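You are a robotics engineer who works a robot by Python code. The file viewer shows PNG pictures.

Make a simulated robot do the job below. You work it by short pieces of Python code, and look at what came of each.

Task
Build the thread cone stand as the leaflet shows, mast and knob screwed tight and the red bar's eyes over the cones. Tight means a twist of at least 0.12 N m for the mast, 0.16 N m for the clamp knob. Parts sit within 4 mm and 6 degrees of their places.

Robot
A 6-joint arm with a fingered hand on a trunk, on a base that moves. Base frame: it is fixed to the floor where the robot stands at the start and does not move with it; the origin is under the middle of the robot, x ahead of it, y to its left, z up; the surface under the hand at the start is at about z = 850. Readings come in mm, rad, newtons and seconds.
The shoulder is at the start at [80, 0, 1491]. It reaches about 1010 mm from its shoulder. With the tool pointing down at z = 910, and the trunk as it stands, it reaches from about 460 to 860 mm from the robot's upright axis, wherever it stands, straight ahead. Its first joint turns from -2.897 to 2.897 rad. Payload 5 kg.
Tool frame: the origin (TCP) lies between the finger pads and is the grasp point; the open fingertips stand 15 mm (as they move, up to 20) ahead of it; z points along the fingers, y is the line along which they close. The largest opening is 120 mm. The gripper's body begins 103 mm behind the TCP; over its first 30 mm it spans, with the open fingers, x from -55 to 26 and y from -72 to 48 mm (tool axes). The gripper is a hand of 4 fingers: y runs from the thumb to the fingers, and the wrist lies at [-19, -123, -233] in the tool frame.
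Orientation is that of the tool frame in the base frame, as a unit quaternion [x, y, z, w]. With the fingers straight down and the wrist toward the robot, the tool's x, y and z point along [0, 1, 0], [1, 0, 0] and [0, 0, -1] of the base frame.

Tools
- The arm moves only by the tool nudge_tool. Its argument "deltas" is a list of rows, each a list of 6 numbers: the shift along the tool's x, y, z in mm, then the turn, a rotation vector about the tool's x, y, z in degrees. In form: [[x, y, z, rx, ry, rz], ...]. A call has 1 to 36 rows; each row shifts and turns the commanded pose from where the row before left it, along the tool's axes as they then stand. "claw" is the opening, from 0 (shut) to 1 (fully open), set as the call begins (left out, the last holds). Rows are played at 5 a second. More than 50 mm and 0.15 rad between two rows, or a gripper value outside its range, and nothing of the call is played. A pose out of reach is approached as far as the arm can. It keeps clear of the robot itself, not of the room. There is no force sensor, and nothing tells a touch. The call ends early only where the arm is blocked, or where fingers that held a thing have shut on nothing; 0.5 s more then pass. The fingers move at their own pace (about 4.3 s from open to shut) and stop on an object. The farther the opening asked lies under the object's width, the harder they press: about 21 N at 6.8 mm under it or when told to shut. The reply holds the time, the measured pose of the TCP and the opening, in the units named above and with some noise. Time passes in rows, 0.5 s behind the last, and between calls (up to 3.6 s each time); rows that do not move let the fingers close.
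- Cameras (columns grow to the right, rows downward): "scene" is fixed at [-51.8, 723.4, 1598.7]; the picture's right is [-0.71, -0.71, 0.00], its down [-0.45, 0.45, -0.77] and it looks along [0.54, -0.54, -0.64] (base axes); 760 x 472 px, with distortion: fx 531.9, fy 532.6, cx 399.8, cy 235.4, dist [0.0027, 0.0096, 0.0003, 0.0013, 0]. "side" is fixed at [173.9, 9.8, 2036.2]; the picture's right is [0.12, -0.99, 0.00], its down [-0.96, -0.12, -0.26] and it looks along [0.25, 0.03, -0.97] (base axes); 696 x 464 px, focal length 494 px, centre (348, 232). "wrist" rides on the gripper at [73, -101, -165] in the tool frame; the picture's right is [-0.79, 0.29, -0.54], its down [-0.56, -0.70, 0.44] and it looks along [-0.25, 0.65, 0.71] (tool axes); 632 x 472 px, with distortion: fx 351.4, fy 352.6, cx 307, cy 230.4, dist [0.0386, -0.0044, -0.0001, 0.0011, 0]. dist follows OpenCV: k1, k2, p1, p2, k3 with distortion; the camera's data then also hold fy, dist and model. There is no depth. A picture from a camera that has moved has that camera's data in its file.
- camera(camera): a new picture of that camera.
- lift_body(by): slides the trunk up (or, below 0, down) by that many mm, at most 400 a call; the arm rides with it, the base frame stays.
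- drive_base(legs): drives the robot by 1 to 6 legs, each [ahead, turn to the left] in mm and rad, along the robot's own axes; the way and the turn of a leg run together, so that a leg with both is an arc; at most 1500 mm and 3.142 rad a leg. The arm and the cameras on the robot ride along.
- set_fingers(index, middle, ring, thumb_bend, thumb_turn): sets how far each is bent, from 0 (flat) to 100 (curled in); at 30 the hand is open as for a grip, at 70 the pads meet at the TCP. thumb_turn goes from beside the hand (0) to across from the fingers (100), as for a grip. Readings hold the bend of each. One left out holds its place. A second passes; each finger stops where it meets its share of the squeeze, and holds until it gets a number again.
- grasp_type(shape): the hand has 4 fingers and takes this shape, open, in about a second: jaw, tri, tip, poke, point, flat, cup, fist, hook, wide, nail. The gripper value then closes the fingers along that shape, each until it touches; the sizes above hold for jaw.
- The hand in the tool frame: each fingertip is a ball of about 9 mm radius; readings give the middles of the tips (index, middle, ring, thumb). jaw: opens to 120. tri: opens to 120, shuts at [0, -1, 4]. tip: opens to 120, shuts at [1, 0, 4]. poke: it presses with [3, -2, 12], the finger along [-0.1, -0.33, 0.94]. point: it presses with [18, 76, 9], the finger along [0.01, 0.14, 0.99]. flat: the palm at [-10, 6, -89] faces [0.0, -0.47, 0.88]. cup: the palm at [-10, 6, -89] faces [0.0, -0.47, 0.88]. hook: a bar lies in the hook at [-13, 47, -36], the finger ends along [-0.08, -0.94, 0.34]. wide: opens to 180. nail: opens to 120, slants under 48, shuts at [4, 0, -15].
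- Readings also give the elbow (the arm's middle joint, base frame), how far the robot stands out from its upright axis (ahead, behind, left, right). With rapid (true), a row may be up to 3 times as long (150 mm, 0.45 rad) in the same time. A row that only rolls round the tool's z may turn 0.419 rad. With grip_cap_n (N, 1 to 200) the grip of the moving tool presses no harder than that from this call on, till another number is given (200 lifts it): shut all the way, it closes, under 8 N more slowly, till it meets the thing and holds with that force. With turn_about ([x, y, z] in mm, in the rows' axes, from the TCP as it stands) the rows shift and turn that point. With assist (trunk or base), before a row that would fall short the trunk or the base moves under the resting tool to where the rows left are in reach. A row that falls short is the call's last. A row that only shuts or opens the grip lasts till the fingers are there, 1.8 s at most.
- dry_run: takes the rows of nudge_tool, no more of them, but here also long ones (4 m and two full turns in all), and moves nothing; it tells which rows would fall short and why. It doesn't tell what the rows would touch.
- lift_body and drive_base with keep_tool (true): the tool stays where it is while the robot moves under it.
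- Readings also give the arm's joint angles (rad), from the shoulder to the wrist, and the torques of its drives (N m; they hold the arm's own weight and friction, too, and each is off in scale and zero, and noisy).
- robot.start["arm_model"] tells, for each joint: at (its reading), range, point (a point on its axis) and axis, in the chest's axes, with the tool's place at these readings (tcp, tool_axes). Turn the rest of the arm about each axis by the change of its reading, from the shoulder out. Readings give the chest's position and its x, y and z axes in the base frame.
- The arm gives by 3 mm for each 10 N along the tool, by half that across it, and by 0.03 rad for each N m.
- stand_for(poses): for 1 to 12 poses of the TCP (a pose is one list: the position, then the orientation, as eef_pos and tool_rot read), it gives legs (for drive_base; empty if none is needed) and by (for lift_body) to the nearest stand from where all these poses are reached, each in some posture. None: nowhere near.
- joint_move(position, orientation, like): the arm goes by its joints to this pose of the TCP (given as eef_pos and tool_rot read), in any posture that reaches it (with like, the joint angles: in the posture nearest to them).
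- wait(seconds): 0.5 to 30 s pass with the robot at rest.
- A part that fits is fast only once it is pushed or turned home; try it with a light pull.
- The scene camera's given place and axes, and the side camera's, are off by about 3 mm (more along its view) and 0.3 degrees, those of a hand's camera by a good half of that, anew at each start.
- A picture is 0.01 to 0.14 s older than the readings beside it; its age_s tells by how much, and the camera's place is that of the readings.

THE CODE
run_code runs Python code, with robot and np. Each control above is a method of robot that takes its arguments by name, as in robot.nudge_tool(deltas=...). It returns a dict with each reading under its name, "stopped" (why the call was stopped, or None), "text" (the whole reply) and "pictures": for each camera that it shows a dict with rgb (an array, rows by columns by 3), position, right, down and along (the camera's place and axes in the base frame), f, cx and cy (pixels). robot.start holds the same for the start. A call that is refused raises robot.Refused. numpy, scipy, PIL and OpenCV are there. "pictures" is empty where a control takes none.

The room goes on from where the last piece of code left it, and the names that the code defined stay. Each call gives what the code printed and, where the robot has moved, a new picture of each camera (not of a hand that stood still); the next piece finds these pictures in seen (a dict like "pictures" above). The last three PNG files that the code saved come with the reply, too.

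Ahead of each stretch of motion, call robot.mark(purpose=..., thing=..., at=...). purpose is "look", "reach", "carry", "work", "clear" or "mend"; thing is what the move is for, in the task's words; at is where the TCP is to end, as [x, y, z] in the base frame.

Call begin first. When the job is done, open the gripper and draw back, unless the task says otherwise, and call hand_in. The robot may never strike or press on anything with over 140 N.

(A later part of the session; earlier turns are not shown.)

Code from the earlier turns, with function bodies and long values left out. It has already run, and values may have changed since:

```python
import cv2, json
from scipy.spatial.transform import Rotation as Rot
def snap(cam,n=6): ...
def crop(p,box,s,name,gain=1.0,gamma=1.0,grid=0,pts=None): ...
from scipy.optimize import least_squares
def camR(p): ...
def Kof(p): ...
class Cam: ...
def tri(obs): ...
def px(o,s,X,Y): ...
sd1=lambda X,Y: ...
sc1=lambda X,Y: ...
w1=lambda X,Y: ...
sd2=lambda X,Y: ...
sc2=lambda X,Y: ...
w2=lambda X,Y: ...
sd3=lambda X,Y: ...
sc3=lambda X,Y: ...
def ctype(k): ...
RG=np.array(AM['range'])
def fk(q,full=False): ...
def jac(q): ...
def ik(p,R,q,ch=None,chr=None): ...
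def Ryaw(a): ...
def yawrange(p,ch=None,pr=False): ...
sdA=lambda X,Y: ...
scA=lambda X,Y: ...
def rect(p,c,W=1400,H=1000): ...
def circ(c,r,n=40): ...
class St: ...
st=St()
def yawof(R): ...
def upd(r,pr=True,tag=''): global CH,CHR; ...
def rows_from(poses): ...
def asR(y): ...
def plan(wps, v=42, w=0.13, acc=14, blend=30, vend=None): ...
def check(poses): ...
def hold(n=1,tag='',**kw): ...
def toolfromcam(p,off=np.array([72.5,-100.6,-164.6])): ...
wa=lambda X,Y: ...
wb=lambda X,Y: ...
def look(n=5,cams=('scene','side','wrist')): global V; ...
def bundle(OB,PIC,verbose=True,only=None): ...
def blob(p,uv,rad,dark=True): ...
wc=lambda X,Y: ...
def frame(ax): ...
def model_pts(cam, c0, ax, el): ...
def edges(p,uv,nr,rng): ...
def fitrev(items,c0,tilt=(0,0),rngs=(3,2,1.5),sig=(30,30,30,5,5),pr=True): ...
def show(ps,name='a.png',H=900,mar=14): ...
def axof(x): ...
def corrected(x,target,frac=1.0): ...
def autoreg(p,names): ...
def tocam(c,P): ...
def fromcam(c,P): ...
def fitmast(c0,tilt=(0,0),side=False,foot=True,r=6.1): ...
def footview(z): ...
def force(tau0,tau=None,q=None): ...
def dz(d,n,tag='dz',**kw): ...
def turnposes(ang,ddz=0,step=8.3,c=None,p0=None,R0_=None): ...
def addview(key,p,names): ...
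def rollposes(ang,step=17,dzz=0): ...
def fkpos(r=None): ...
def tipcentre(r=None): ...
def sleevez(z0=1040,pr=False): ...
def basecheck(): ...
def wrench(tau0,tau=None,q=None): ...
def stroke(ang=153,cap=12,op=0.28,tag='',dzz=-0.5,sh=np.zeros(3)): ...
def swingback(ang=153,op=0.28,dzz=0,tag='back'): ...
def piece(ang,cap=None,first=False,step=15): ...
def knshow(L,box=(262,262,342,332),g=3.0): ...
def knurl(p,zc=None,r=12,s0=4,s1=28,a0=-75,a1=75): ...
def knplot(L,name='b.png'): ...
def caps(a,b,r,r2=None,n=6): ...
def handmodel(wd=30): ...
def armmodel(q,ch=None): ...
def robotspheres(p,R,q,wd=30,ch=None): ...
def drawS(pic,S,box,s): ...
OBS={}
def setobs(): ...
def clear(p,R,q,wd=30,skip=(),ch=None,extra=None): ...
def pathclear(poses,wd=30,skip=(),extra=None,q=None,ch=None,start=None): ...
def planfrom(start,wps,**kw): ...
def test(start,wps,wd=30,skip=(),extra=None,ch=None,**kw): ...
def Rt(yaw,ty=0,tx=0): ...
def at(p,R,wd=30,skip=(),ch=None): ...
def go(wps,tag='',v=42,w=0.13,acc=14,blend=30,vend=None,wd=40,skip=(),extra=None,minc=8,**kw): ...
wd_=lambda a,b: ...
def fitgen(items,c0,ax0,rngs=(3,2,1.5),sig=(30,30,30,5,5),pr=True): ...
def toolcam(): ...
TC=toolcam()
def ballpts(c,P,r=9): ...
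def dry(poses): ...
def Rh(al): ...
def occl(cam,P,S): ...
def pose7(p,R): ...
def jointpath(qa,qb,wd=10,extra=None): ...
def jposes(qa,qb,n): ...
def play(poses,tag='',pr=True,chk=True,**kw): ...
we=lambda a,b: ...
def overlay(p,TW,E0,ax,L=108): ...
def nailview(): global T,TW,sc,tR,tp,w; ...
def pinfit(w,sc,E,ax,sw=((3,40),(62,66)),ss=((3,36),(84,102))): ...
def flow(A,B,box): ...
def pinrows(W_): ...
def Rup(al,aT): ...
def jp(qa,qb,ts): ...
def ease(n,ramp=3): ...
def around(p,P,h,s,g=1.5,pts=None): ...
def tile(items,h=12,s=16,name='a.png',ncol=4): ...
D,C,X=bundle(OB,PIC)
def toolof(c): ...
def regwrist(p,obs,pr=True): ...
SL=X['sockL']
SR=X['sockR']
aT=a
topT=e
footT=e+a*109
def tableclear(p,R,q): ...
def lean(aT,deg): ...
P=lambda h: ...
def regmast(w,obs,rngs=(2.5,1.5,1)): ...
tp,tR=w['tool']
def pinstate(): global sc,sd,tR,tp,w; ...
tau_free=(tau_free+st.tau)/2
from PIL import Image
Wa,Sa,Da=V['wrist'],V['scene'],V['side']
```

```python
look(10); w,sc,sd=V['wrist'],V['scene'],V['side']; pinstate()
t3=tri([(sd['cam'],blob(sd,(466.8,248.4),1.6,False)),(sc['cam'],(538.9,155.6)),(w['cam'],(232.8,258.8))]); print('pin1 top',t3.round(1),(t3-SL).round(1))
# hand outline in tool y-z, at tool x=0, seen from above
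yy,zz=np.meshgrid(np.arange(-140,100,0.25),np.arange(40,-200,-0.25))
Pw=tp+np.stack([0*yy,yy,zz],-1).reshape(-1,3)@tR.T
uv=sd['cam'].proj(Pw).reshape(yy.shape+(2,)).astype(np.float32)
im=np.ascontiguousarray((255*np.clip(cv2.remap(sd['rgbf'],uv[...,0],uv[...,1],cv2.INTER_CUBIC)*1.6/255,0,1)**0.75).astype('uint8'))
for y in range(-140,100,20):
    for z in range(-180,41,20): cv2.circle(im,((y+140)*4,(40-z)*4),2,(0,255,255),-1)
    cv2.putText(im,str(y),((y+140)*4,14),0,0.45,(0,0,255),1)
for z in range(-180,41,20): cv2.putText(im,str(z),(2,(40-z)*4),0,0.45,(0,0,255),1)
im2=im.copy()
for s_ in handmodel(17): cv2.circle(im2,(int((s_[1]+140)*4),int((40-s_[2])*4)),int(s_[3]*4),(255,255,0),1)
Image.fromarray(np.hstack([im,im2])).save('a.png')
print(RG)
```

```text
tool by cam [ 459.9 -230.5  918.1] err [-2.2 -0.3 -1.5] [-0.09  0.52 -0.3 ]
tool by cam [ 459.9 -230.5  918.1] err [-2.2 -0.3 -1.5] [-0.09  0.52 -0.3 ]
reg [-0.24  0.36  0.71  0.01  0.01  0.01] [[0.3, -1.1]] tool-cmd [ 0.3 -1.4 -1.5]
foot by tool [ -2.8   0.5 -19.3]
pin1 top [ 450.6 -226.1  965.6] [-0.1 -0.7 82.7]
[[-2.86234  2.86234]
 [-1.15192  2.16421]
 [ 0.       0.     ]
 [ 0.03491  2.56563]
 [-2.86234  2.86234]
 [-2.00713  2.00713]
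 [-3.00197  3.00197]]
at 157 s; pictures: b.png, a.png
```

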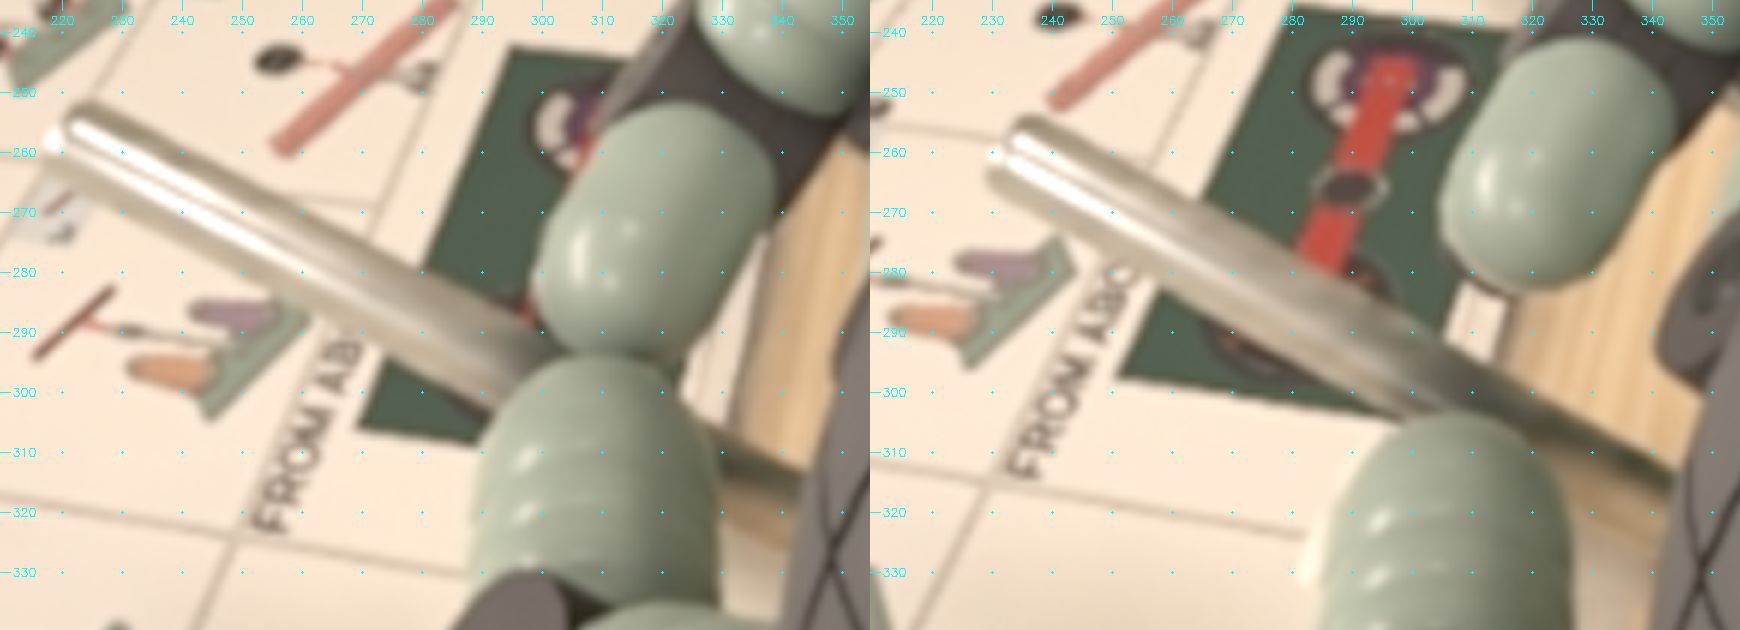

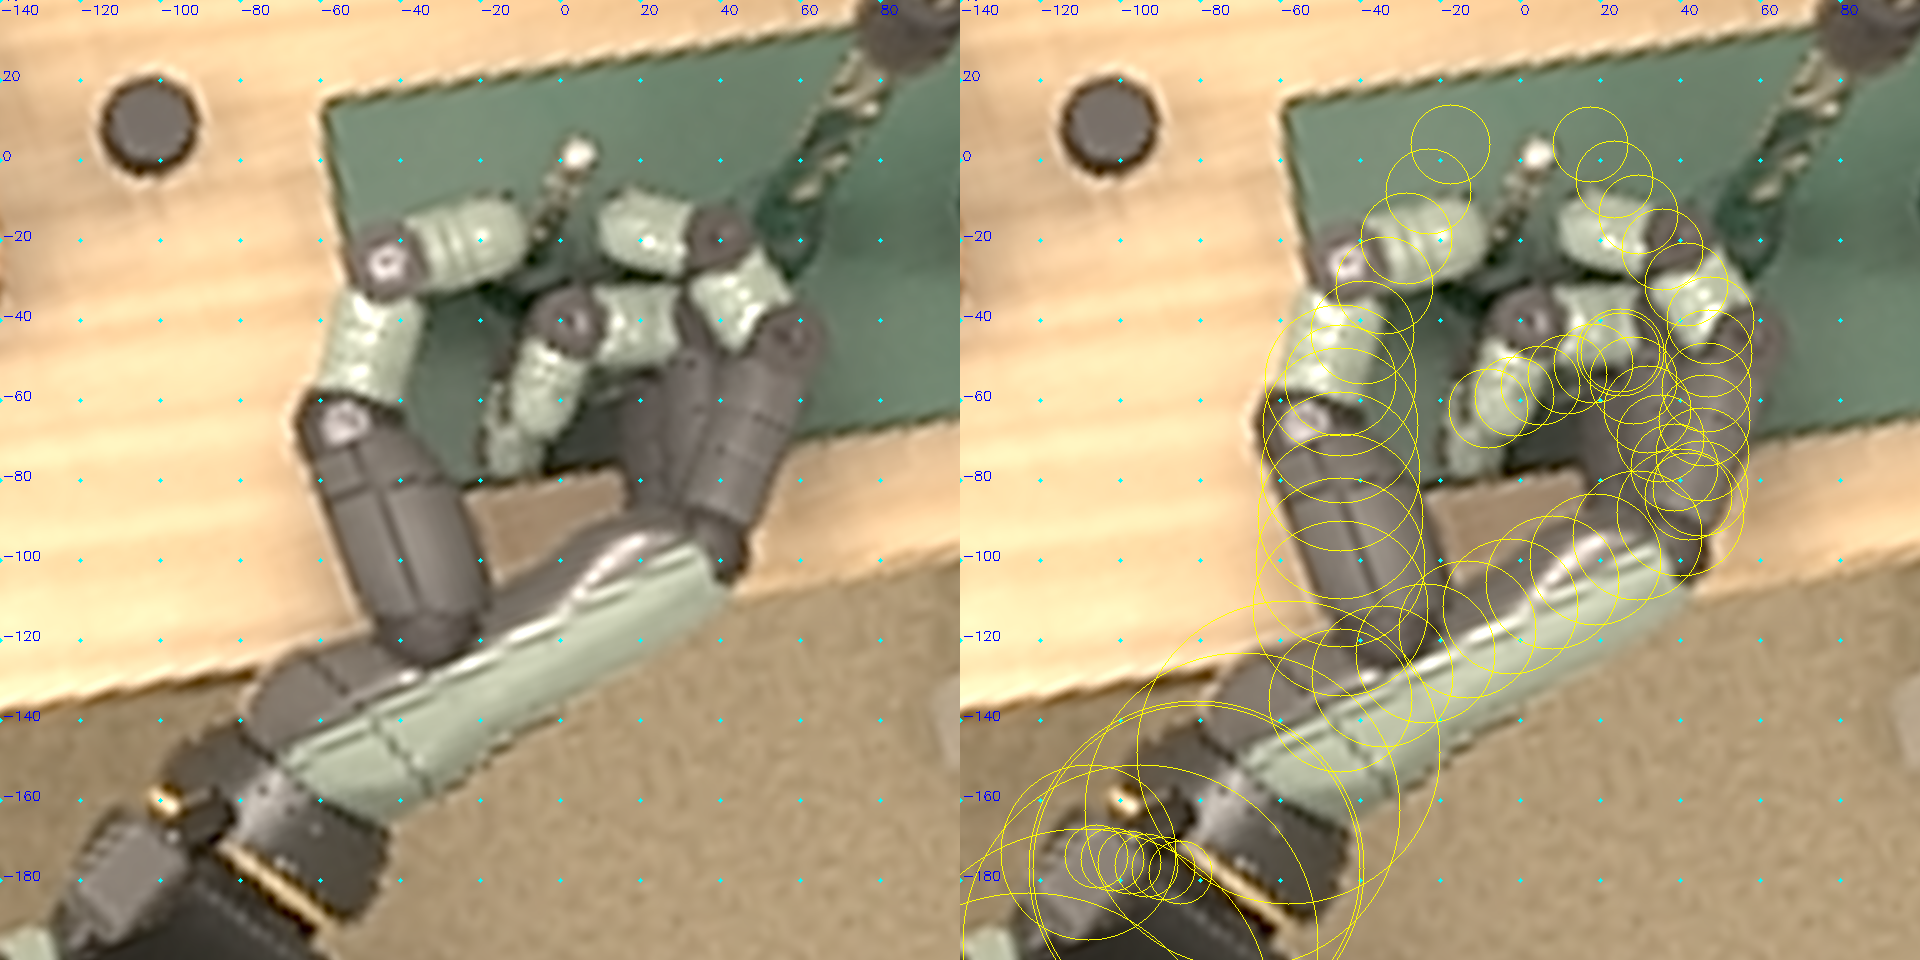

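```python
handmodel_tri=handmodel
def handmodel_nail(wd=17):
    h=wd/2+9; k=(wd-17)/2; S=[]
    S+=caps((-19,-123,-233),(-19,-81,-177),50,42,4)
    S+=caps((-19,-81,-177),(-19,-58,-148),41,38,3)
    for x in(-37,-26,-14,-2,9): S+=caps((x,-45,-138),(x*0.9+1,35,-95),18,15,9)
    S+=caps((15,36,-97),(10,55+k*.6,-46),11,10)+caps((10,55+k*.6,-46),(6,39+k,-20),10,9)+caps((6,39+k,-20),(4,h,-15),9,9)
    for x in(-11,-34): S+=caps((x,34,-95),(x,36,-46),11,10)+caps((x,36,-46),(x,1,-39),10,9)+caps((x,1,-39),(x,-7,-62),9,9)
    S+=caps((2,-34,-112),(0,-54-k*.5,-65),17,13)+caps((0,-54-k*.5,-65),(0,-44-k,-25),12,11)+caps((0,-44-k,-25),(2,-h-1,-16),10.5,10)
    S+=caps((76,-108,-173),(76,-108,-173),22,n=1)+caps((70,-106,-174),(10,-85,-178),8)
    return np.array(S)
handmodel=handmodel_nail
OBS['pin1']=[(SL[0],SL[1],855,966,4),(SL[0],SL[1],855,883,13)]
print({k:round(v,1) for k,v in clear(st.p,st.R,st.q,17).items()})
PINT=np.array([4.5,-2.5,-12.0])
for nm,P_ in(('sockR',np.r_[SR[:2],945]),('block',np.r_[X['pinL'][:2],935])):
  for al in(-25,-20,-14,-8,-3,3,10,20,30):
    R=Rup(al,aT); p=P_-R@PINT; q,e=ik(p,R,st.q); c=clear(p,R,q,17,('pinL',)); n=min(c,key=c.get)
    print(nm,al,p.round(0),q.round(2),round(e,1),n,round(c[n]),tableclear(p,R,q)[0],dry([(p,R)])[:110])
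```

```text
{'mast': np.float64(13.6), 'orange': np.float64(233.7), 'purple': np.float64(365.2), 'holdA': np.float64(119.3), 'holdB': np.float64(147.3), 'pinL': np.float64(212.8), 'block': np.float64(83.9), 'knob': np.float64(64.9), 'pin1': np.float64(-0.8), 'leaflet': np.float64(194.4), 'wall': np.float64(389.2)}
sockR -25 [ 448. -362.  943.] [0.63 0.11 0.   0.57 0.51 1.13 1.37] 0.0 mast -1 4 every row is in reach
fingertips at the last pose, as now bent (base frame): [[426.0, -372.0, 943.0], [400.0, 
sockR -20 [ 449. -361.  943.] [0.71 0.09 0.   0.6  0.34 1.08 1.47] 0.0 mast 2 8 every row is in reach
fingertips at the last pose, as now bent (base frame): [[427.0, -373.0, 943.0], [398.0, 
sockR -14 [ 450. -360.  943.] [0.8  0.09 0.   0.61 0.11 1.05 1.61] 0.0 mast 5 13 every row is in reach
fingertips at the last pose, as now bent (base frame): [[429.0, -373.0, 943.0], [397.0, 
sockR -8 [ 450. -359.  943.] [ 0.9   0.1   0.    0.59 -0.11  1.06  1.76] 0.0 mast 7 16 every row is in reach
fingertips at the last pose, as now bent (base frame): [[431.0, -374.0, 943.0], [396.0, 
sockR -3 [ 450. -358.  943.] [ 0.97  0.13  0.    0.55 -0.29  1.09  1.87] 0.0 mast 10 17 every row is in reach
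fingertips at the last pose, as now bent (base frame): [[433.0, -374.0, 943.0], [395.0, 
sockR 3 [ 451. -357.  943.] [ 1.05  0.18  0.    0.47 -0.48  1.16  1.98] 0.0 mast 13 17 every row is in reach
fingertips at the last pose, as now bent (base frame): [[435.0, -374.0, 943.0], [395.0, 
sockR 10 [ 451. -355.  943.] [ 1.13  0.34  0.    0.17 -0.65  1.34  1.99] 0.9 mast 18 17 every row is in reach
fingertips at the last pose, as now bent (base frame): [[437.0, -374.0, 943.0], [396.0, 
sockR 20 [ 451. -353.  943.] [ 1.21  0.3   0.    0.33 -0.9   1.34  2.18] 17.5 holdB 16 15 would fall short: row 1 (row 1: the arm is stretched; short by 21.0 mm and 0.087 rad; the last pose is in reac
sockR 30 [ 450. -351.  943.] [ 1.26  0.35  0.    0.33 -1.09  1.43  2.29] 35.2 holdB 10 14 would fall short: row 1 (row 1: the arm is stretched; short by 36.0 mm and 0.209 rad; the last pose is in reac
block -25 [537.  32. 933.] [-0.66  0.47  0.    0.08  1.64  1.83  1.13] 54.0 block -7 -37 would fall short: row 1 (row 1: the arm is stretched; short by 117.0 mm and 0.087 rad; the last pose is in rea
block -20 [537.  33. 933.] [-0.66  0.43  0.    0.11  1.56  1.78  1.13] 43.0 block -7 -30 would fall short: row 1 (row 1: the arm is stretched; short by 102.0 mm and 0.035 rad; the last pose is in rea
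block -14 [538.  34. 933.] [-0.65  0.39  0.    0.15  1.46  1.72  1.15] 31.6 block -7 -23 would fall short: row 1 (row 1: the arm is stretched; short by 78.0 mm and 0.017 rad; the last pose is in reac
block -8 [538.  35. 933.] [-0.63  0.33  0.    0.2   1.35  1.65  1.16] 21.0 block -7 -18 would fall short: row 1 (row 1: the arm is stretched; short by 56.0 mm and 0.017 rad; the last pose is in reac
block -3 [539.  36. 933.] [-0.61  0.26  0.    0.32  1.26  1.58  1.13] 13.8 block -8 -16 would fall short: row 1 (row 1: the arm is stretched; short by 24.0 mm and 0.017 rad; the last pose is in reac
block 3 [539.  38. 933.] [-0.57  0.21  0.    0.36  1.14  1.51  1.17] 0.0 block -8 -13 every row is in reach
fingertips at the last pose, as now bent (base frame): [[524.0, 20.0, 933.0], [484.0, 39
block 10 [539.  39. 933.] [-0.5   0.1   0.    0.54  0.99  1.38  1.16] 0.0 block -10 -12 every row is in reach
fingertips at the last pose, as now bent (base frame): [[527.0, 20.0, 933.0], [485.0, 33
block 20 [539.  42. 933.] [-0.36  0.01  0.    0.66  0.71  1.22  1.27] 0.0 block -11 -11 every row is in reach
fingertips at the last pose, as now bent (base frame): [[530.0, 20.0, 933.0], [486.0, 27
block 30 [538.  44. 933.] [-0.18 -0.03  0.    0.71  0.34  1.1   1.47] 0.0 block -15 -11 every row is in reach
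fingertips at the last pose, as now bent (base frame): [[533.0, 21.0, 933.0], [489.0, 20
at 157 s; pictures: scene, wrist, side
```

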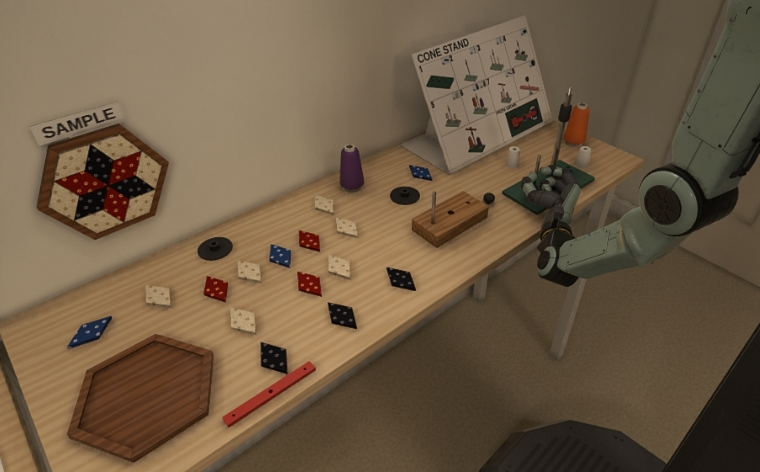

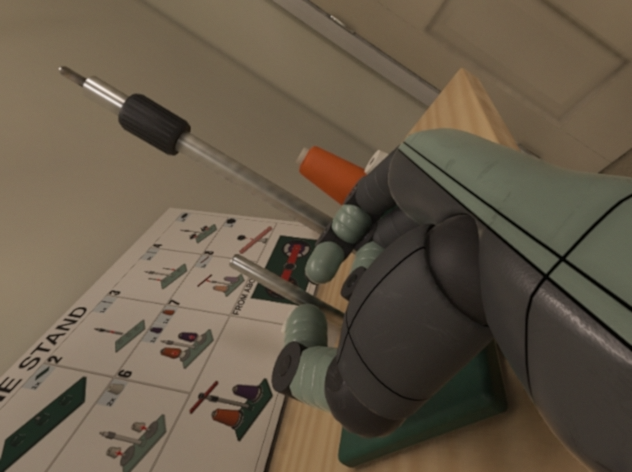

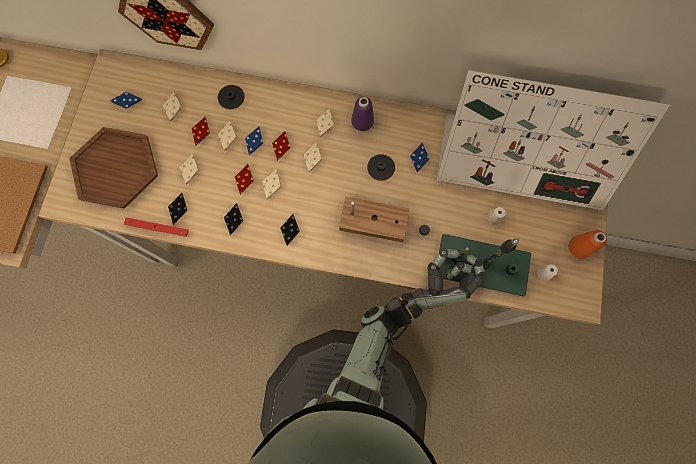

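```python
def Rp(al,pit): 
    return Rup(al,np.array([-np.cos(np.radians(pit)),-0.014,-np.sin(np.radians(pit))]))
PINT=np.array([4.5,-1.5,-12.5])
for pit in(3,6,9,12):
  for z in(940,945,950):
    R=Rp(20,pit); p=np.r_[X['pinL'][:2],z]-R@PINT; q,e=ik(p,R,st.q); c=clear(p,R,q,24,('pinL',)); print(pit,z,round(c['block']),tableclear(p,R,q)[:2],q.round(2))
Rg2=Rp(20,7); G2=np.r_[X['pinL'][:2],945]-Rg2@PINT
hz=np.array([np.cos(np.radians(20)),np.sin(np.radians(20)),0]); h0=np.array([np.cos(np.radians(-14)),np.sin(np.radians(-14)),0])
wps=[(st.p+[0,0,6]-h0*5,None,4),(st.p+[0,0,36]-h0*32,None,14),((450,-90,965),Rp(3,7),60),(G2-hz*42+[0,0,4],Rg2)]
ps=plan(wps,acc=8); print(len(ps),pathclear(ps[2:],17,start=ps[1]),dry(ps)[:60]); q=st.q
for p,R in ps: q,e=ik(p,R,q); print(p.round(0),tableclear(p,R,q),round(clear(p,R,q,17)['pin1']),round(clear(p,R,q,17)['mast']))
# onward path
s2=(G2+[0,0,45],Rg2); R3=Rp(-4,12); P3=np.r_[SR[:2],985]-R3@PINT
ps2=planfrom(s2,[((450,-110,995),Rp(0,12),60),((425,-225,995),Rp(-14,12),30),((410,-350,992),Rp(-10,12),20),(P3,R3)])
ex=np.array(caps(PINT,PINT+aT*92,4,n=10))
print(len(ps2),pathclear(ps2,3,('pinL',),ex,ik(*s2,st.q)[0],start=s2)); print(dry([s2]+ps2)[:300])
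```

```text
3 940 4 (18, [-19.0, -70.0, -163.0]) [-0.37 -0.14  0.    1.01  0.85  0.97  0.98]
3 945 9 (23, [-19.0, -70.0, -163.0]) [-0.37 -0.15  0.    1.04  0.86  0.96  0.97]
3 950 14 (28, [-19.0, -70.0, -163.0]) [-0.37 -0.17  0.    1.07  0.87  0.94  0.95]
6 940 0 (10, [-19.0, -70.0, -163.0]) [-0.37 -0.11  0.    0.92  0.8   1.04  1.07]
6 945 5 (15, [-19.0, -70.0, -163.0]) [-0.37 -0.12  0.    0.96  0.81  1.02  1.05]
6 950 9 (20, [-19.0, -70.0, -163.0]) [-0.37 -0.13  0.    0.99  0.82  1.01  1.04]
9 940 -4 (2, [-19.0, -70.0, -163.0]) [-0.37 -0.06  0.    0.83  0.76  1.11  1.16]
9 945 1 (7, [-19.0, -70.0, -163.0]) [-0.37 -0.08  0.    0.87  0.76  1.1   1.14]
9 950 5 (12, [-19.0, -70.0, -163.0]) [-0.37 -0.1   0.    0.91  0.77  1.08  1.12]
12 940 -8 (-6, [-19.0, -69.0, -162.0]) [-0.37 -0.01  0.    0.72  0.72  1.2   1.24]
12 945 -4 (-1, [-19.0, -69.0, -162.0]) [-0.37 -0.03  0.    0.76  0.73  1.18  1.22]
12 950 0 (4, [-19.0, -69.0, -162.0]) [-0.37 -0.05  0.    0.81  0.74  1.16  1.2 ]
13 {'ikerr': 0.0, 'mast': 25.2, 'pinL': 34.2, 'block': 13.4, 'pin1': 11.7, 'jm': 0.83} would fall short: row 7, 8 (row 7: the arm would meet the ro
[ 459. -229.  923.] (4, [-35.0, -5.0, -116.0], 7) 2 16
[ 451. -227.  933.] (16, [-35.0, -5.0, -116.0], 18) 9 22
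[ 439. -224.  947.] (35, [-34.0, 5.0, -111.0], 33) 19 32
[ 434. -204.  957.] (47, [-33.0, 15.0, -106.0], 45) 23 49
[ 439. -170.  959.] (49, [-33.0, 15.0, -106.0], 47) 29 73
[ 444. -133.  962.] (51, [-33.0, 15.0, -106.0], 50) 49 99
[452. -96. 963.] (50, [-33.0, 15.0, -106.0], 61) 71 125
[463. -60. 960.] (45, [-34.0, 5.0, -111.0], 75) 94 154
[475. -29. 955.] (38, [-35.0, -15.0, -122.0], 90) 119 180
[485.  -5. 951.] (32, [-36.0, -25.0, -127.0], 106) 141 203
[493.  13. 949.] (28, [-36.0, -25.0, -127.0], 119) 153 220
[497.  24. 947.] (25, [-36.0, -35.0, -133.0], 128) 161 228
[499.  28. 946.] (24, [-36.0, -35.0, -133.0], 132) 164 232
14 {'ikerr': 0.0, 'mast': 14.4, 'holdB': 48.9, 'block': 10.0, 'knob': 69.0, 'pin1': 28.8, 'jm': 0.82}
would fall short: row 6, 7, 8, 9, 10, 11, 12, 13, 14, 15 (row 6: the arm would meet the robot's body; short by 40.0 mm and 0.087 rad; another posture of the arm reaches the last pose; with assist the robot looks for a place from which the rows are in reach)
fingertips at the last pose, as now bent (
at 157 s; pictures: scene, wrist, side
```

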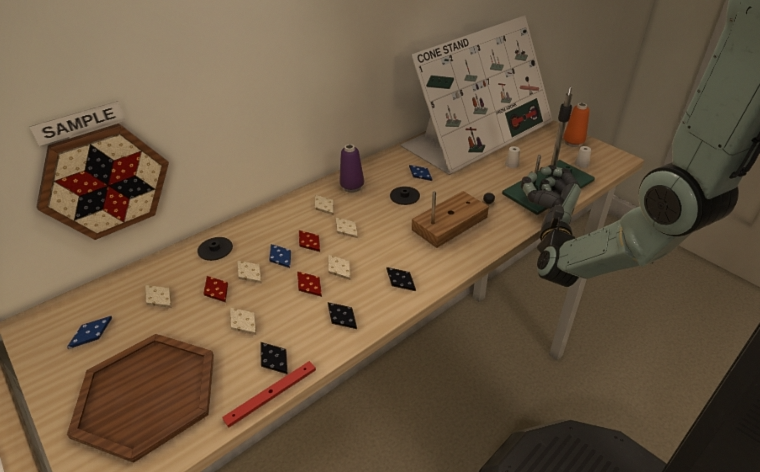

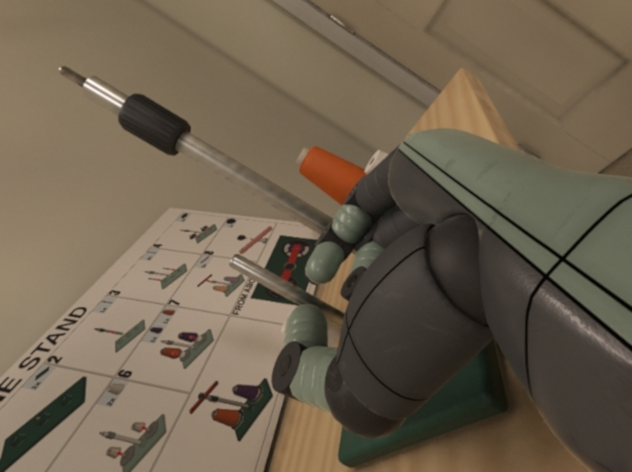

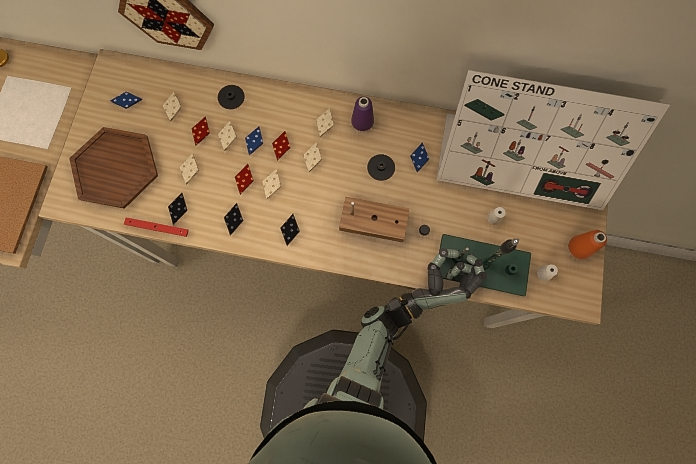

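```python
Rg2=Rp(18,5); G2=np.r_[X['pinL'][:2],945]-Rg2@PINT; hz=np.array([np.cos(np.radians(18)),np.sin(np.radians(18)),0])
wps=[(st.p+[0,0,6]-h0*5,None,4),(st.p+[0,0,32]-h0*30,None,14),((470,-120,960),Rp(-12,8),60),(G2-hz*36+[0,0,3],Rg2)]
ps=plan(wps,acc=8); print(len(ps),pathclear(ps[2:],17,start=ps[1]),dry(ps)[:160]); q=st.q
for p,R in ps: q,e=ik(p,R,q); print(p.round(0),q.round(2),tableclear(p,R,q)[::2],round(clear(p,R,q,17)['pin1']),round(clear(p,R,q,17)['mast']))
s2=(G2+[0,0,42],Rg2); R3=Rp(-2,12); P3=np.r_[SR[:2],985]-R3@PINT
for w_ in ([((515,-110,990),Rp(15,12),40),((438,-195,988),Rp(16,12),30),((415,-345,988),Rp(4,12),20),(P3,R3)],):
    ps2=planfrom(s2,w_); q=ik(*s2,st.q)[0]
    print(len(ps2),pathclear(ps2,3,('pinL',),ex,q,start=s2)); print(dry([(G2,Rg2),s2]+ps2)[:200])
    for p,R in ps2: q,e=ik(p,R,q); print(p.round(0),q.round(2),dry([(p,R)])[:30])
```

```text
13 {'ikerr': 0.0, 'mast': 26.0, 'pinL': 28.7, 'block': 13.1, 'pin1': 12.6, 'jm': 0.75} every row is in reach
fingertips at the last pose, as now bent (base frame): [[495.0, 10.0, 947.0], [449.0, 17.0, 928.0], [443.0, 20.0, 905.0], [483.0, 43.0, 94
[ 459. -229.  924.] [ 0.29 -0.07  0.    0.76  0.67  1.14  1.25] (4, 7) 3 16
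[ 451. -227.  933.] [ 0.3  -0.12  0.    0.86  0.68  1.1   1.21] (16, 18) 9 22
[ 438. -223.  947.] [ 0.29 -0.2   0.    0.99  0.7   1.06  1.17] (35, 34) 20 34
[ 442. -198.  954.] [ 0.16 -0.22  0.    1.05  0.83  1.1   1.07] (40, 40) 18 51
[ 454. -166.  956.] [-0.02 -0.21  0.    1.06  0.99  1.18  0.97] (38, 42) 24 76
[ 466. -129.  958.] [-0.17 -0.2   0.    1.07  1.1   1.25  0.89] (37, 47) 49 104
[476. -92. 957.] [-0.28 -0.2   0.    1.07  1.13  1.26  0.87] (36, 64) 74 133
[484. -57. 954.] [-0.34 -0.21  0.    1.07  1.08  1.21  0.89] (34, 80) 100 161
[491. -27. 950.] [-0.38 -0.22  0.    1.07  1.03  1.16  0.91] (32, 98) 125 187
[497.  -2. 948.] [-0.4  -0.22  0.    1.07  0.98  1.11  0.93] (29, 114) 146 208
[501.  15. 946.] [-0.41 -0.21  0.    1.07  0.94  1.08  0.95] (28, 126) 159 225
[504.  26. 945.] [-0.42 -0.21  0.    1.07  0.92  1.06  0.97] (27, 134) 166 234
[505.  31. 945.] [-0.42 -0.21  0.    1.07  0.91  1.05  0.97] (27, 137) 169 237
14 {'ikerr': 0.0, 'mast': 13.3, 'holdB': 47.9, 'block': 7.3, 'knob': 29.1, 'pin1': 5.6, 'jm': 0.75}
every row is in reach
fingertips at the last pose, as now bent (base frame): [[434.0, -373.0, 983.0], [396.0, -351.0, 959.0], [394.0, -346.0, 936.0], [434.0, -338.0, 981.0]]
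[537.  33. 984.] [-0.37 -0.22  0.    1.22  0.94  0.93  0.87] every row is in reach
fingerti
[534.  11. 985.] [-0.28 -0.23  0.    1.22  0.84  0.9   0.95] every row is in reach
fingerti
[528. -24. 986.] [-0.13 -0.24  0.    1.21  0.67  0.86  1.1 ] every row is in reach
fingerti
[522. -63. 988.] [ 0.05 -0.24  0.    1.19  0.45  0.83  1.3 ] every row is in reach
fingerti
[ 513. -101.  989.] [ 0.23 -0.24  0.    1.17  0.21  0.82  1.51] every row is in reach
fingerti
[ 492. -135.  989.] [ 0.44 -0.25  0.    1.17 -0.06  0.83  1.74] every row is in reach
fingerti
[ 466. -164.  989.] [ 0.66 -0.27  0.    1.18 -0.36  0.87  1.97] every row is in reach
fingerti
[ 442. -195.  988.] [ 0.88 -0.25  0.    1.17 -0.61  0.95  2.16] every row is in reach
fingerti
[ 432. -233.  988.] [ 0.99 -0.22  0.    1.14 -0.69  0.98  2.23] every row is in reach
fingerti
[ 426. -272.  988.] [ 1.07 -0.17  0.    1.1  -0.71  0.98  2.24] every row is in reach
fingerti
[ 420. -311.  988.] [ 1.12 -0.12  0.    1.05 -0.71  0.98  2.25] every row is in reach
fingerti
[ 422. -345.  987.] [ 1.13 -0.06  0.    0.99 -0.65  0.95  2.2 ] every row is in reach
fingerti
[ 442. -354.  984.] [ 1.02 -0.03  0.    0.95 -0.46  0.9   2.05] every row is in reach
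fingerti
[ 451. -357.  983.] [ 0.98 -0.02  0.    0.93 -0.37  0.88  1.98] every row is in reach
fingerti
at 157 s; pictures: scene, wrist, side
```

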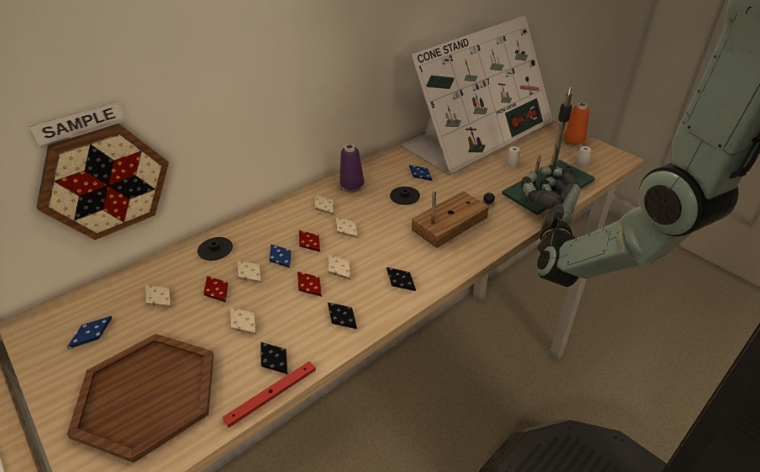

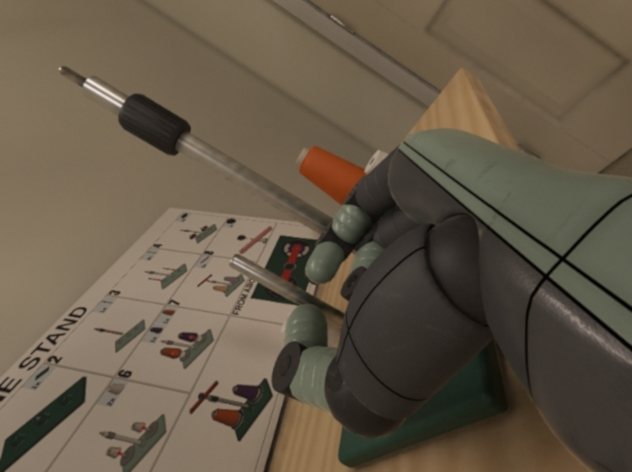

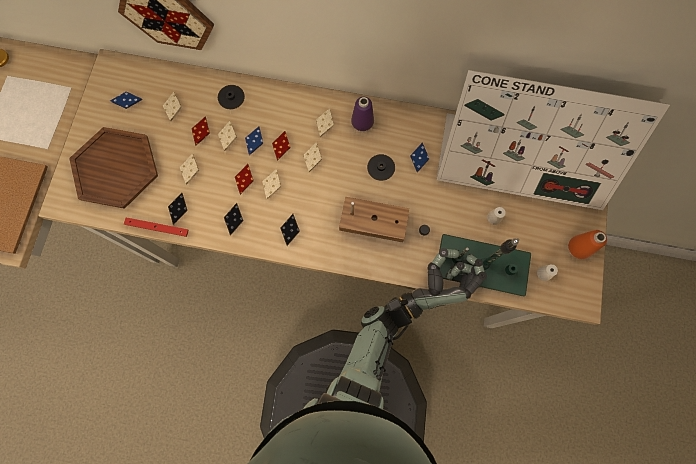

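```python
wps=[(st.p+[0,0,7]-h0*6,None,4),(st.p+[0,0,34]-h0*38,None,12),((468,-120,962),Rp(-14,8),60),(G2-hz*34+[0,0,3],Rg2)]
robot.mark(purpose='reach',thing='second pin in the block',at=G2.round().tolist())
ps=plan(wps,acc=5,vend=10); print(len(ps),pathclear(ps[3:],22,start=ps[2]))
play(ps,'to pin2',claw=0.18)
look(10); w,sc,sd=V['wrist'],V['scene'],V['side']
P2=X['pinL']
pts=w['cam'].proj(np.vstack([circ(P2,3.75),circ(np.r_[P2[:2],945],3.75),circ(np.r_[P2[:2],882],3.75),circ(X['purple'],13),circ(X['discA'],11),circ(X['discA']-[0,0,12],36),X['blkFL'],X['blkFR'],X['TL'],X['TR'],X['leafBL'],X['bluedot']]))
crop(w,(0,0,632,472),2.5,'a.png',1.4,0.8,0,pts)
```

```text
14 {'ikerr': 0.0, 'mast': 29.9, 'pinL': 28.0, 'block': 12.9, 'pin1': 18.8, 'jm': 0.71}
to pin2 t 160.6 stop: None | cmd [506.5  31.6 944.6] yaw -72.0 err [-0.3  1.8 -1.4] rot [-0.01 -0.29 -0.33] w 22.2 ch 1561.0
    tips [[4.1, 19.6, -14.0], [-11.1, -3.4, -56.0], [-33.0, -7.4, -64.7], [3.2, -20.6, -15.9]] bend [72.0, 93.0, 95.0, 48.0, 100.0] tau [0.59, 3.77, -0.23, 7.97, -1.66, 1.12, -0.16]
tool by cam [504.6  33.  942.8] err [-1.9  1.4 -1.8] [ 0.   -0.2  -0.32]
at 161 s; pictures: scene, wrist, side, a.png
```

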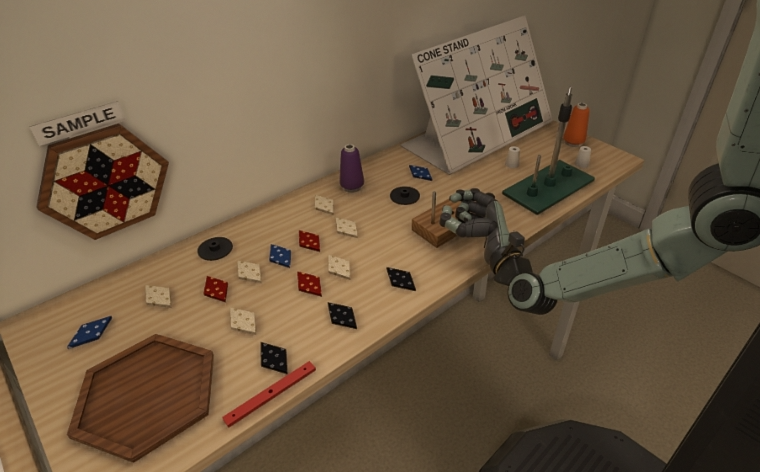

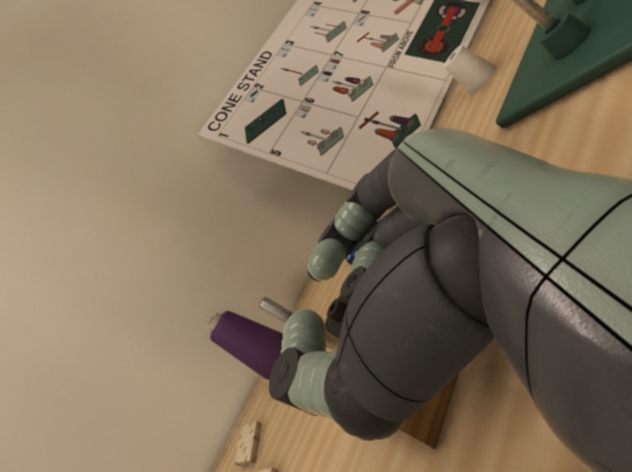

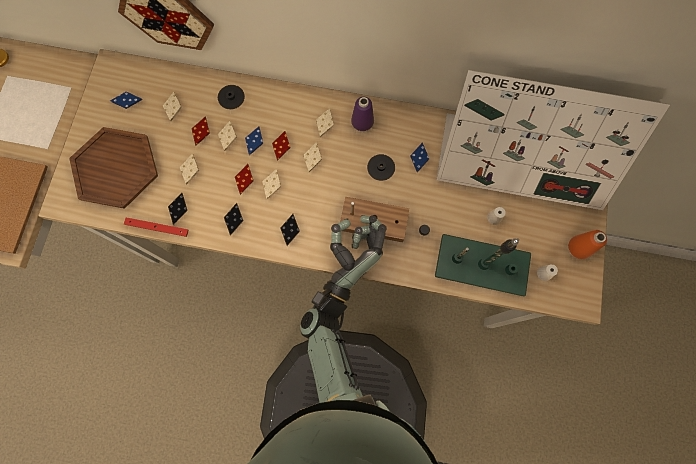

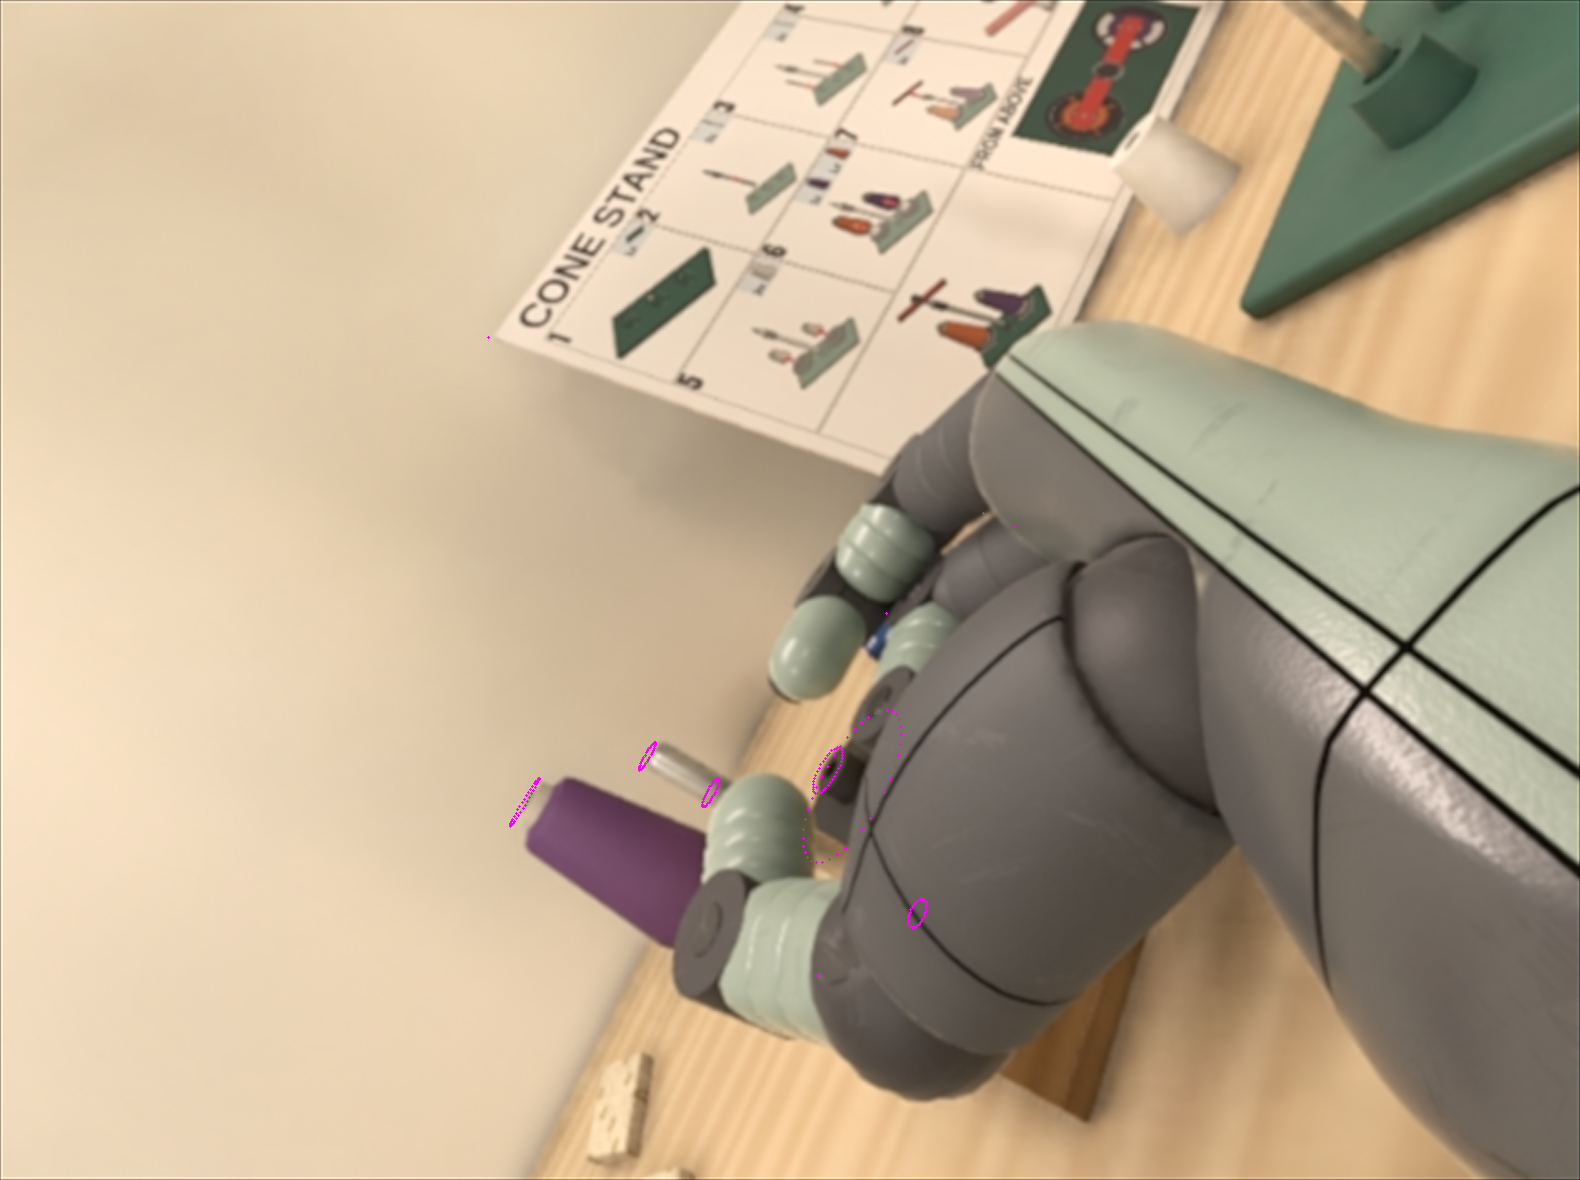

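```python
UP=np.array([0,0,1.])
def regobj(w,objs,obs=(),rngs=(3,2,1.2),sg=(1.5,1.5,1.5,.08,.08,.08),pr=True):
    sig=np.array(sg); d=np.zeros(6)
    Xs=np.array([o[0] for o in obs]).reshape(-1,3); U=np.array([o[1] for o in obs]).reshape(-1,2)
    for rng in rngs:
        c=Cam(w,D['wrist']+d); E=[]
        for c0,el in objs:
            P_,Q=model_pts(c,c0,UP,el); uv=c.proj(P_); tg=c.proj(Q)-uv; tg/=np.linalg.norm(tg,axis=1)[:,None]; nr=np.c_[-tg[:,1],tg[:,0]]; E.append(edges(w,uv,nr,rng*1.5)+(nr,))
        def f(d,sep=False):
            c=Cam(w,D['wrist']+d); r=[((c.proj(model_pts(c,c0,UP,el)[0])-e)*nr).sum(1)*ww for (c0,el),(e,ww,nr) in zip(objs,E)]
            if sep: return r
            return np.concatenate([d/sig]+([(c.proj(Xs)-U).ravel()/0.4] if len(Xs) else [])+r)
        d=least_squares(f,d,loss='soft_l1').x
    w['cam']=c=Cam(w,D['wrist']+d); w['tool']=toolof(c); w['ov']=[c.proj(model_pts(c,c0,UP,el)[0]) for c0,el in objs]+([c.proj(Xs)] if len(Xs) else [])
    if pr: print('reg',d.round(2),'rms',[round(float(np.sqrt((r**2).mean())),2) for r in f(d,True)],(c.proj(Xs)-U).round(1).tolist() if len(Xs) else '','tool-cmd',(w['tool'][0]-w['cmd'][0]).round(1))
    return w['tool']
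x=fitrev([(sc,('s',-75,-3,3.75,3.75,(1,-1))),(sd,('s',-60,-10,3.75,3.75,(1,-1)))],np.r_[SL[:2],965.6],sig=(5,5,.01,3,3))
print(basecheck())
Image.fromarray(np.vstack([np.hstack([around(w,X['pinL']-[0,0,10],30,9),around(w,X['purple']-[0,0,10],30,9),around(w,X['holdA']-[0,0,20],30,9)]),np.hstack([around(w,SL-[0,0,5],30,9),around(w,X['discA'],30,9),around(sd,X['pinL']-[30,0,18],30,9,pts=sd['cam'].proj(np.vstack([circ(toolof(w['cam'])[0]+toolof(w['cam'])[1]@np.array(st.r['fingertips'][i]),9) for i in(0,3)]+[circ(X['pinL'],3.75)])))])])).save('a.png')
```

```text
fit [ 448.23 -222.64  965.6    -3.22    5.16] sd [0.76 1.09 0.01 1.22 1.83] rms px [0.25, 0.54]
[[0.63, -0.7], [0.02, 0.11]]
at 161 s; pictures: a.png
```

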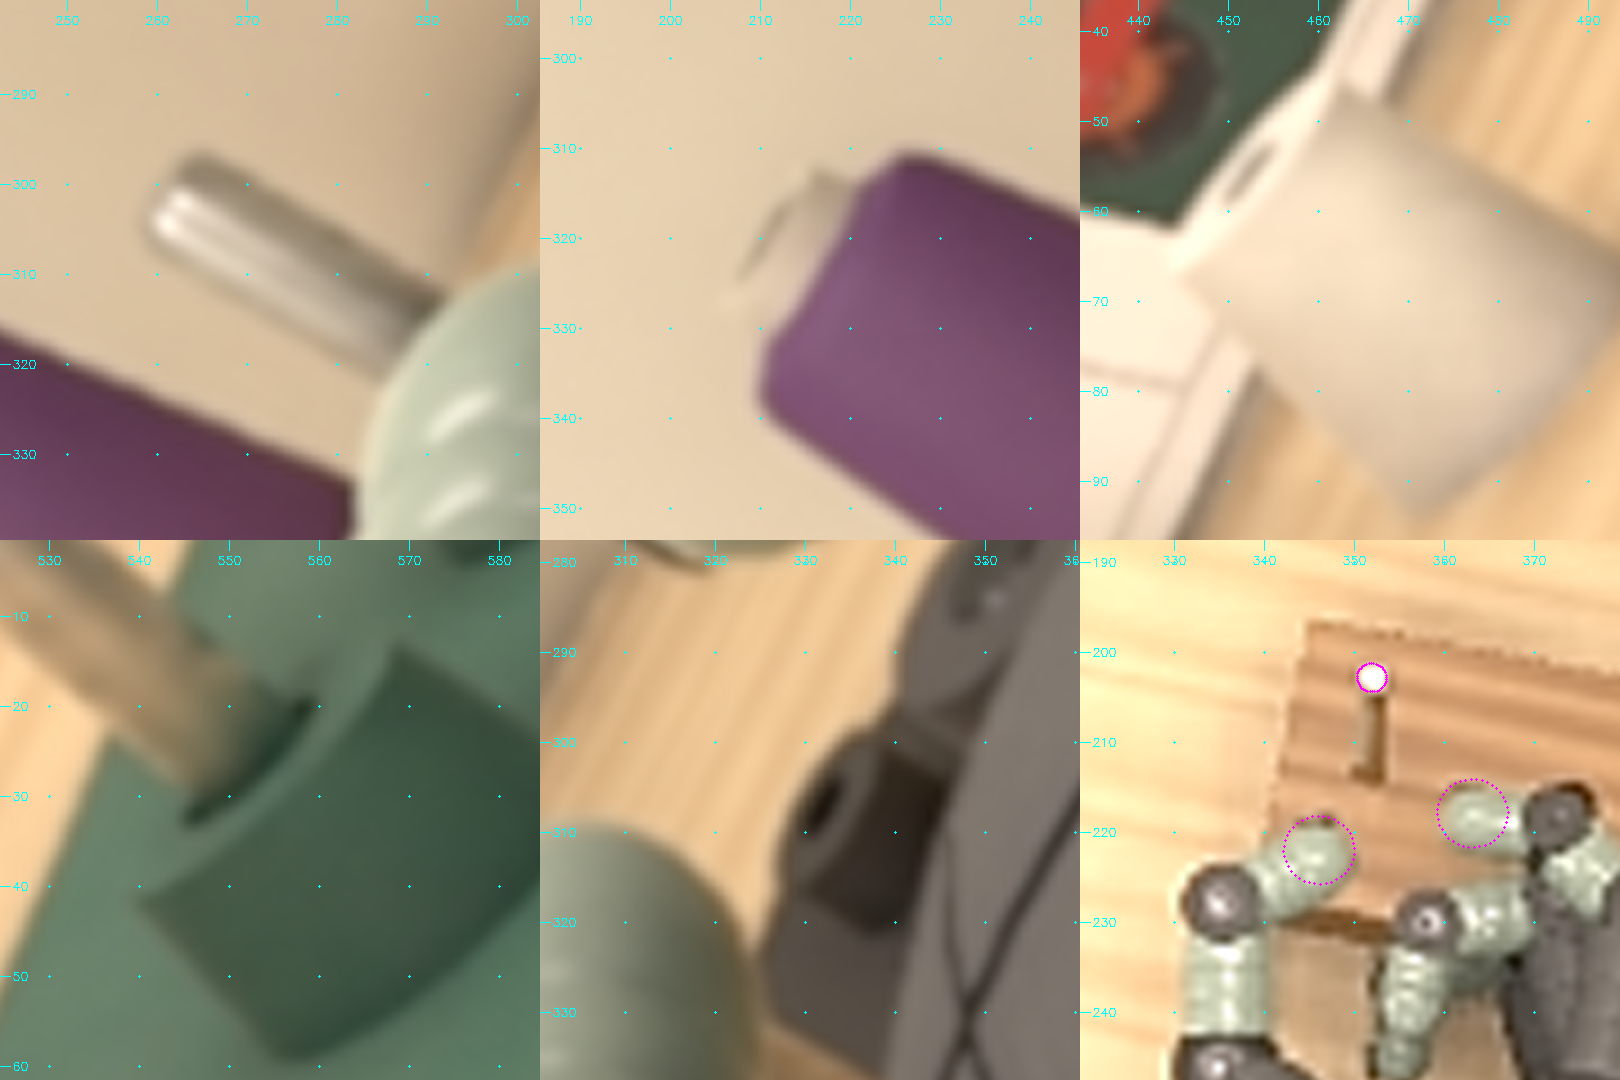

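```python
tp,tR=regobj(w,[],[(X['pinL'],(261.6,301.3)),(X['purple'],(210.6,319.8)),(X['holdA'],(452.8,55.7)),(SL,(552.6,26.5)),(X['discA'],(331.8,307.2))],rngs=(1,))
print(tp,np.degrees(Rot.from_matrix(tR@st.R.T).as_rotvec()))
hole2=sd['cam'].atz((351.6,213.2),882.3); print('hole2',hole2, 'expected', 2*np.r_[X['mastsh'][:2],882.2]-X['holeR'])
Pp=X['pinL']+(hole2-X['pinL'])*18/81; print('pin in tool',tR.T@(Pp-tp))
# how pin 1 lay in the grip
c=TC; print('ref line px',c.proj(np.array([topT+(footT-topT)*t for t in(0,.2,.4,.46,.6)])).round(1).tolist(), topT+(footT-topT)*.47)
Image.fromarray(around(sd,X['pinL']-[30,0,18],22,20,1.1,pts=sd['cam'].proj(np.vstack([circ(tp+tR@np.array(st.r['fingertips'][i]),9) for i in(0,3)]+[circ(X['pinL'],3.75),circ(hole2,4.5)])))).save('a.png')
```

```text
reg [-1.81  0.38  0.3  -0.02  0.01 -0.02] rms [] [[-0.2, -0.1], [0.1, 0.1], [-0.2, -0.1], [0.1, 0.1], [0.4, 0.0]] tool-cmd [ 1.   2.7 -0.7]
[507.54785551  34.31209444 943.94849721] [ 0.01361565 -0.18008213 -0.2589359 ]
hole2 [526.13047488  39.67240689 882.3       ] expected [524.92979861  38.26720628 882.2       ]
pin in tool [-0.51813143  0.60101454 19.38230282]
ref line px [[218.8, 257.0], [256.0, 276.0], [292.3, 294.5], [303.1, 300.0], [327.9, 312.7]] [  5.02581363  -3.07191999 -11.61445699]
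at 161 s; pictures: a.png
```

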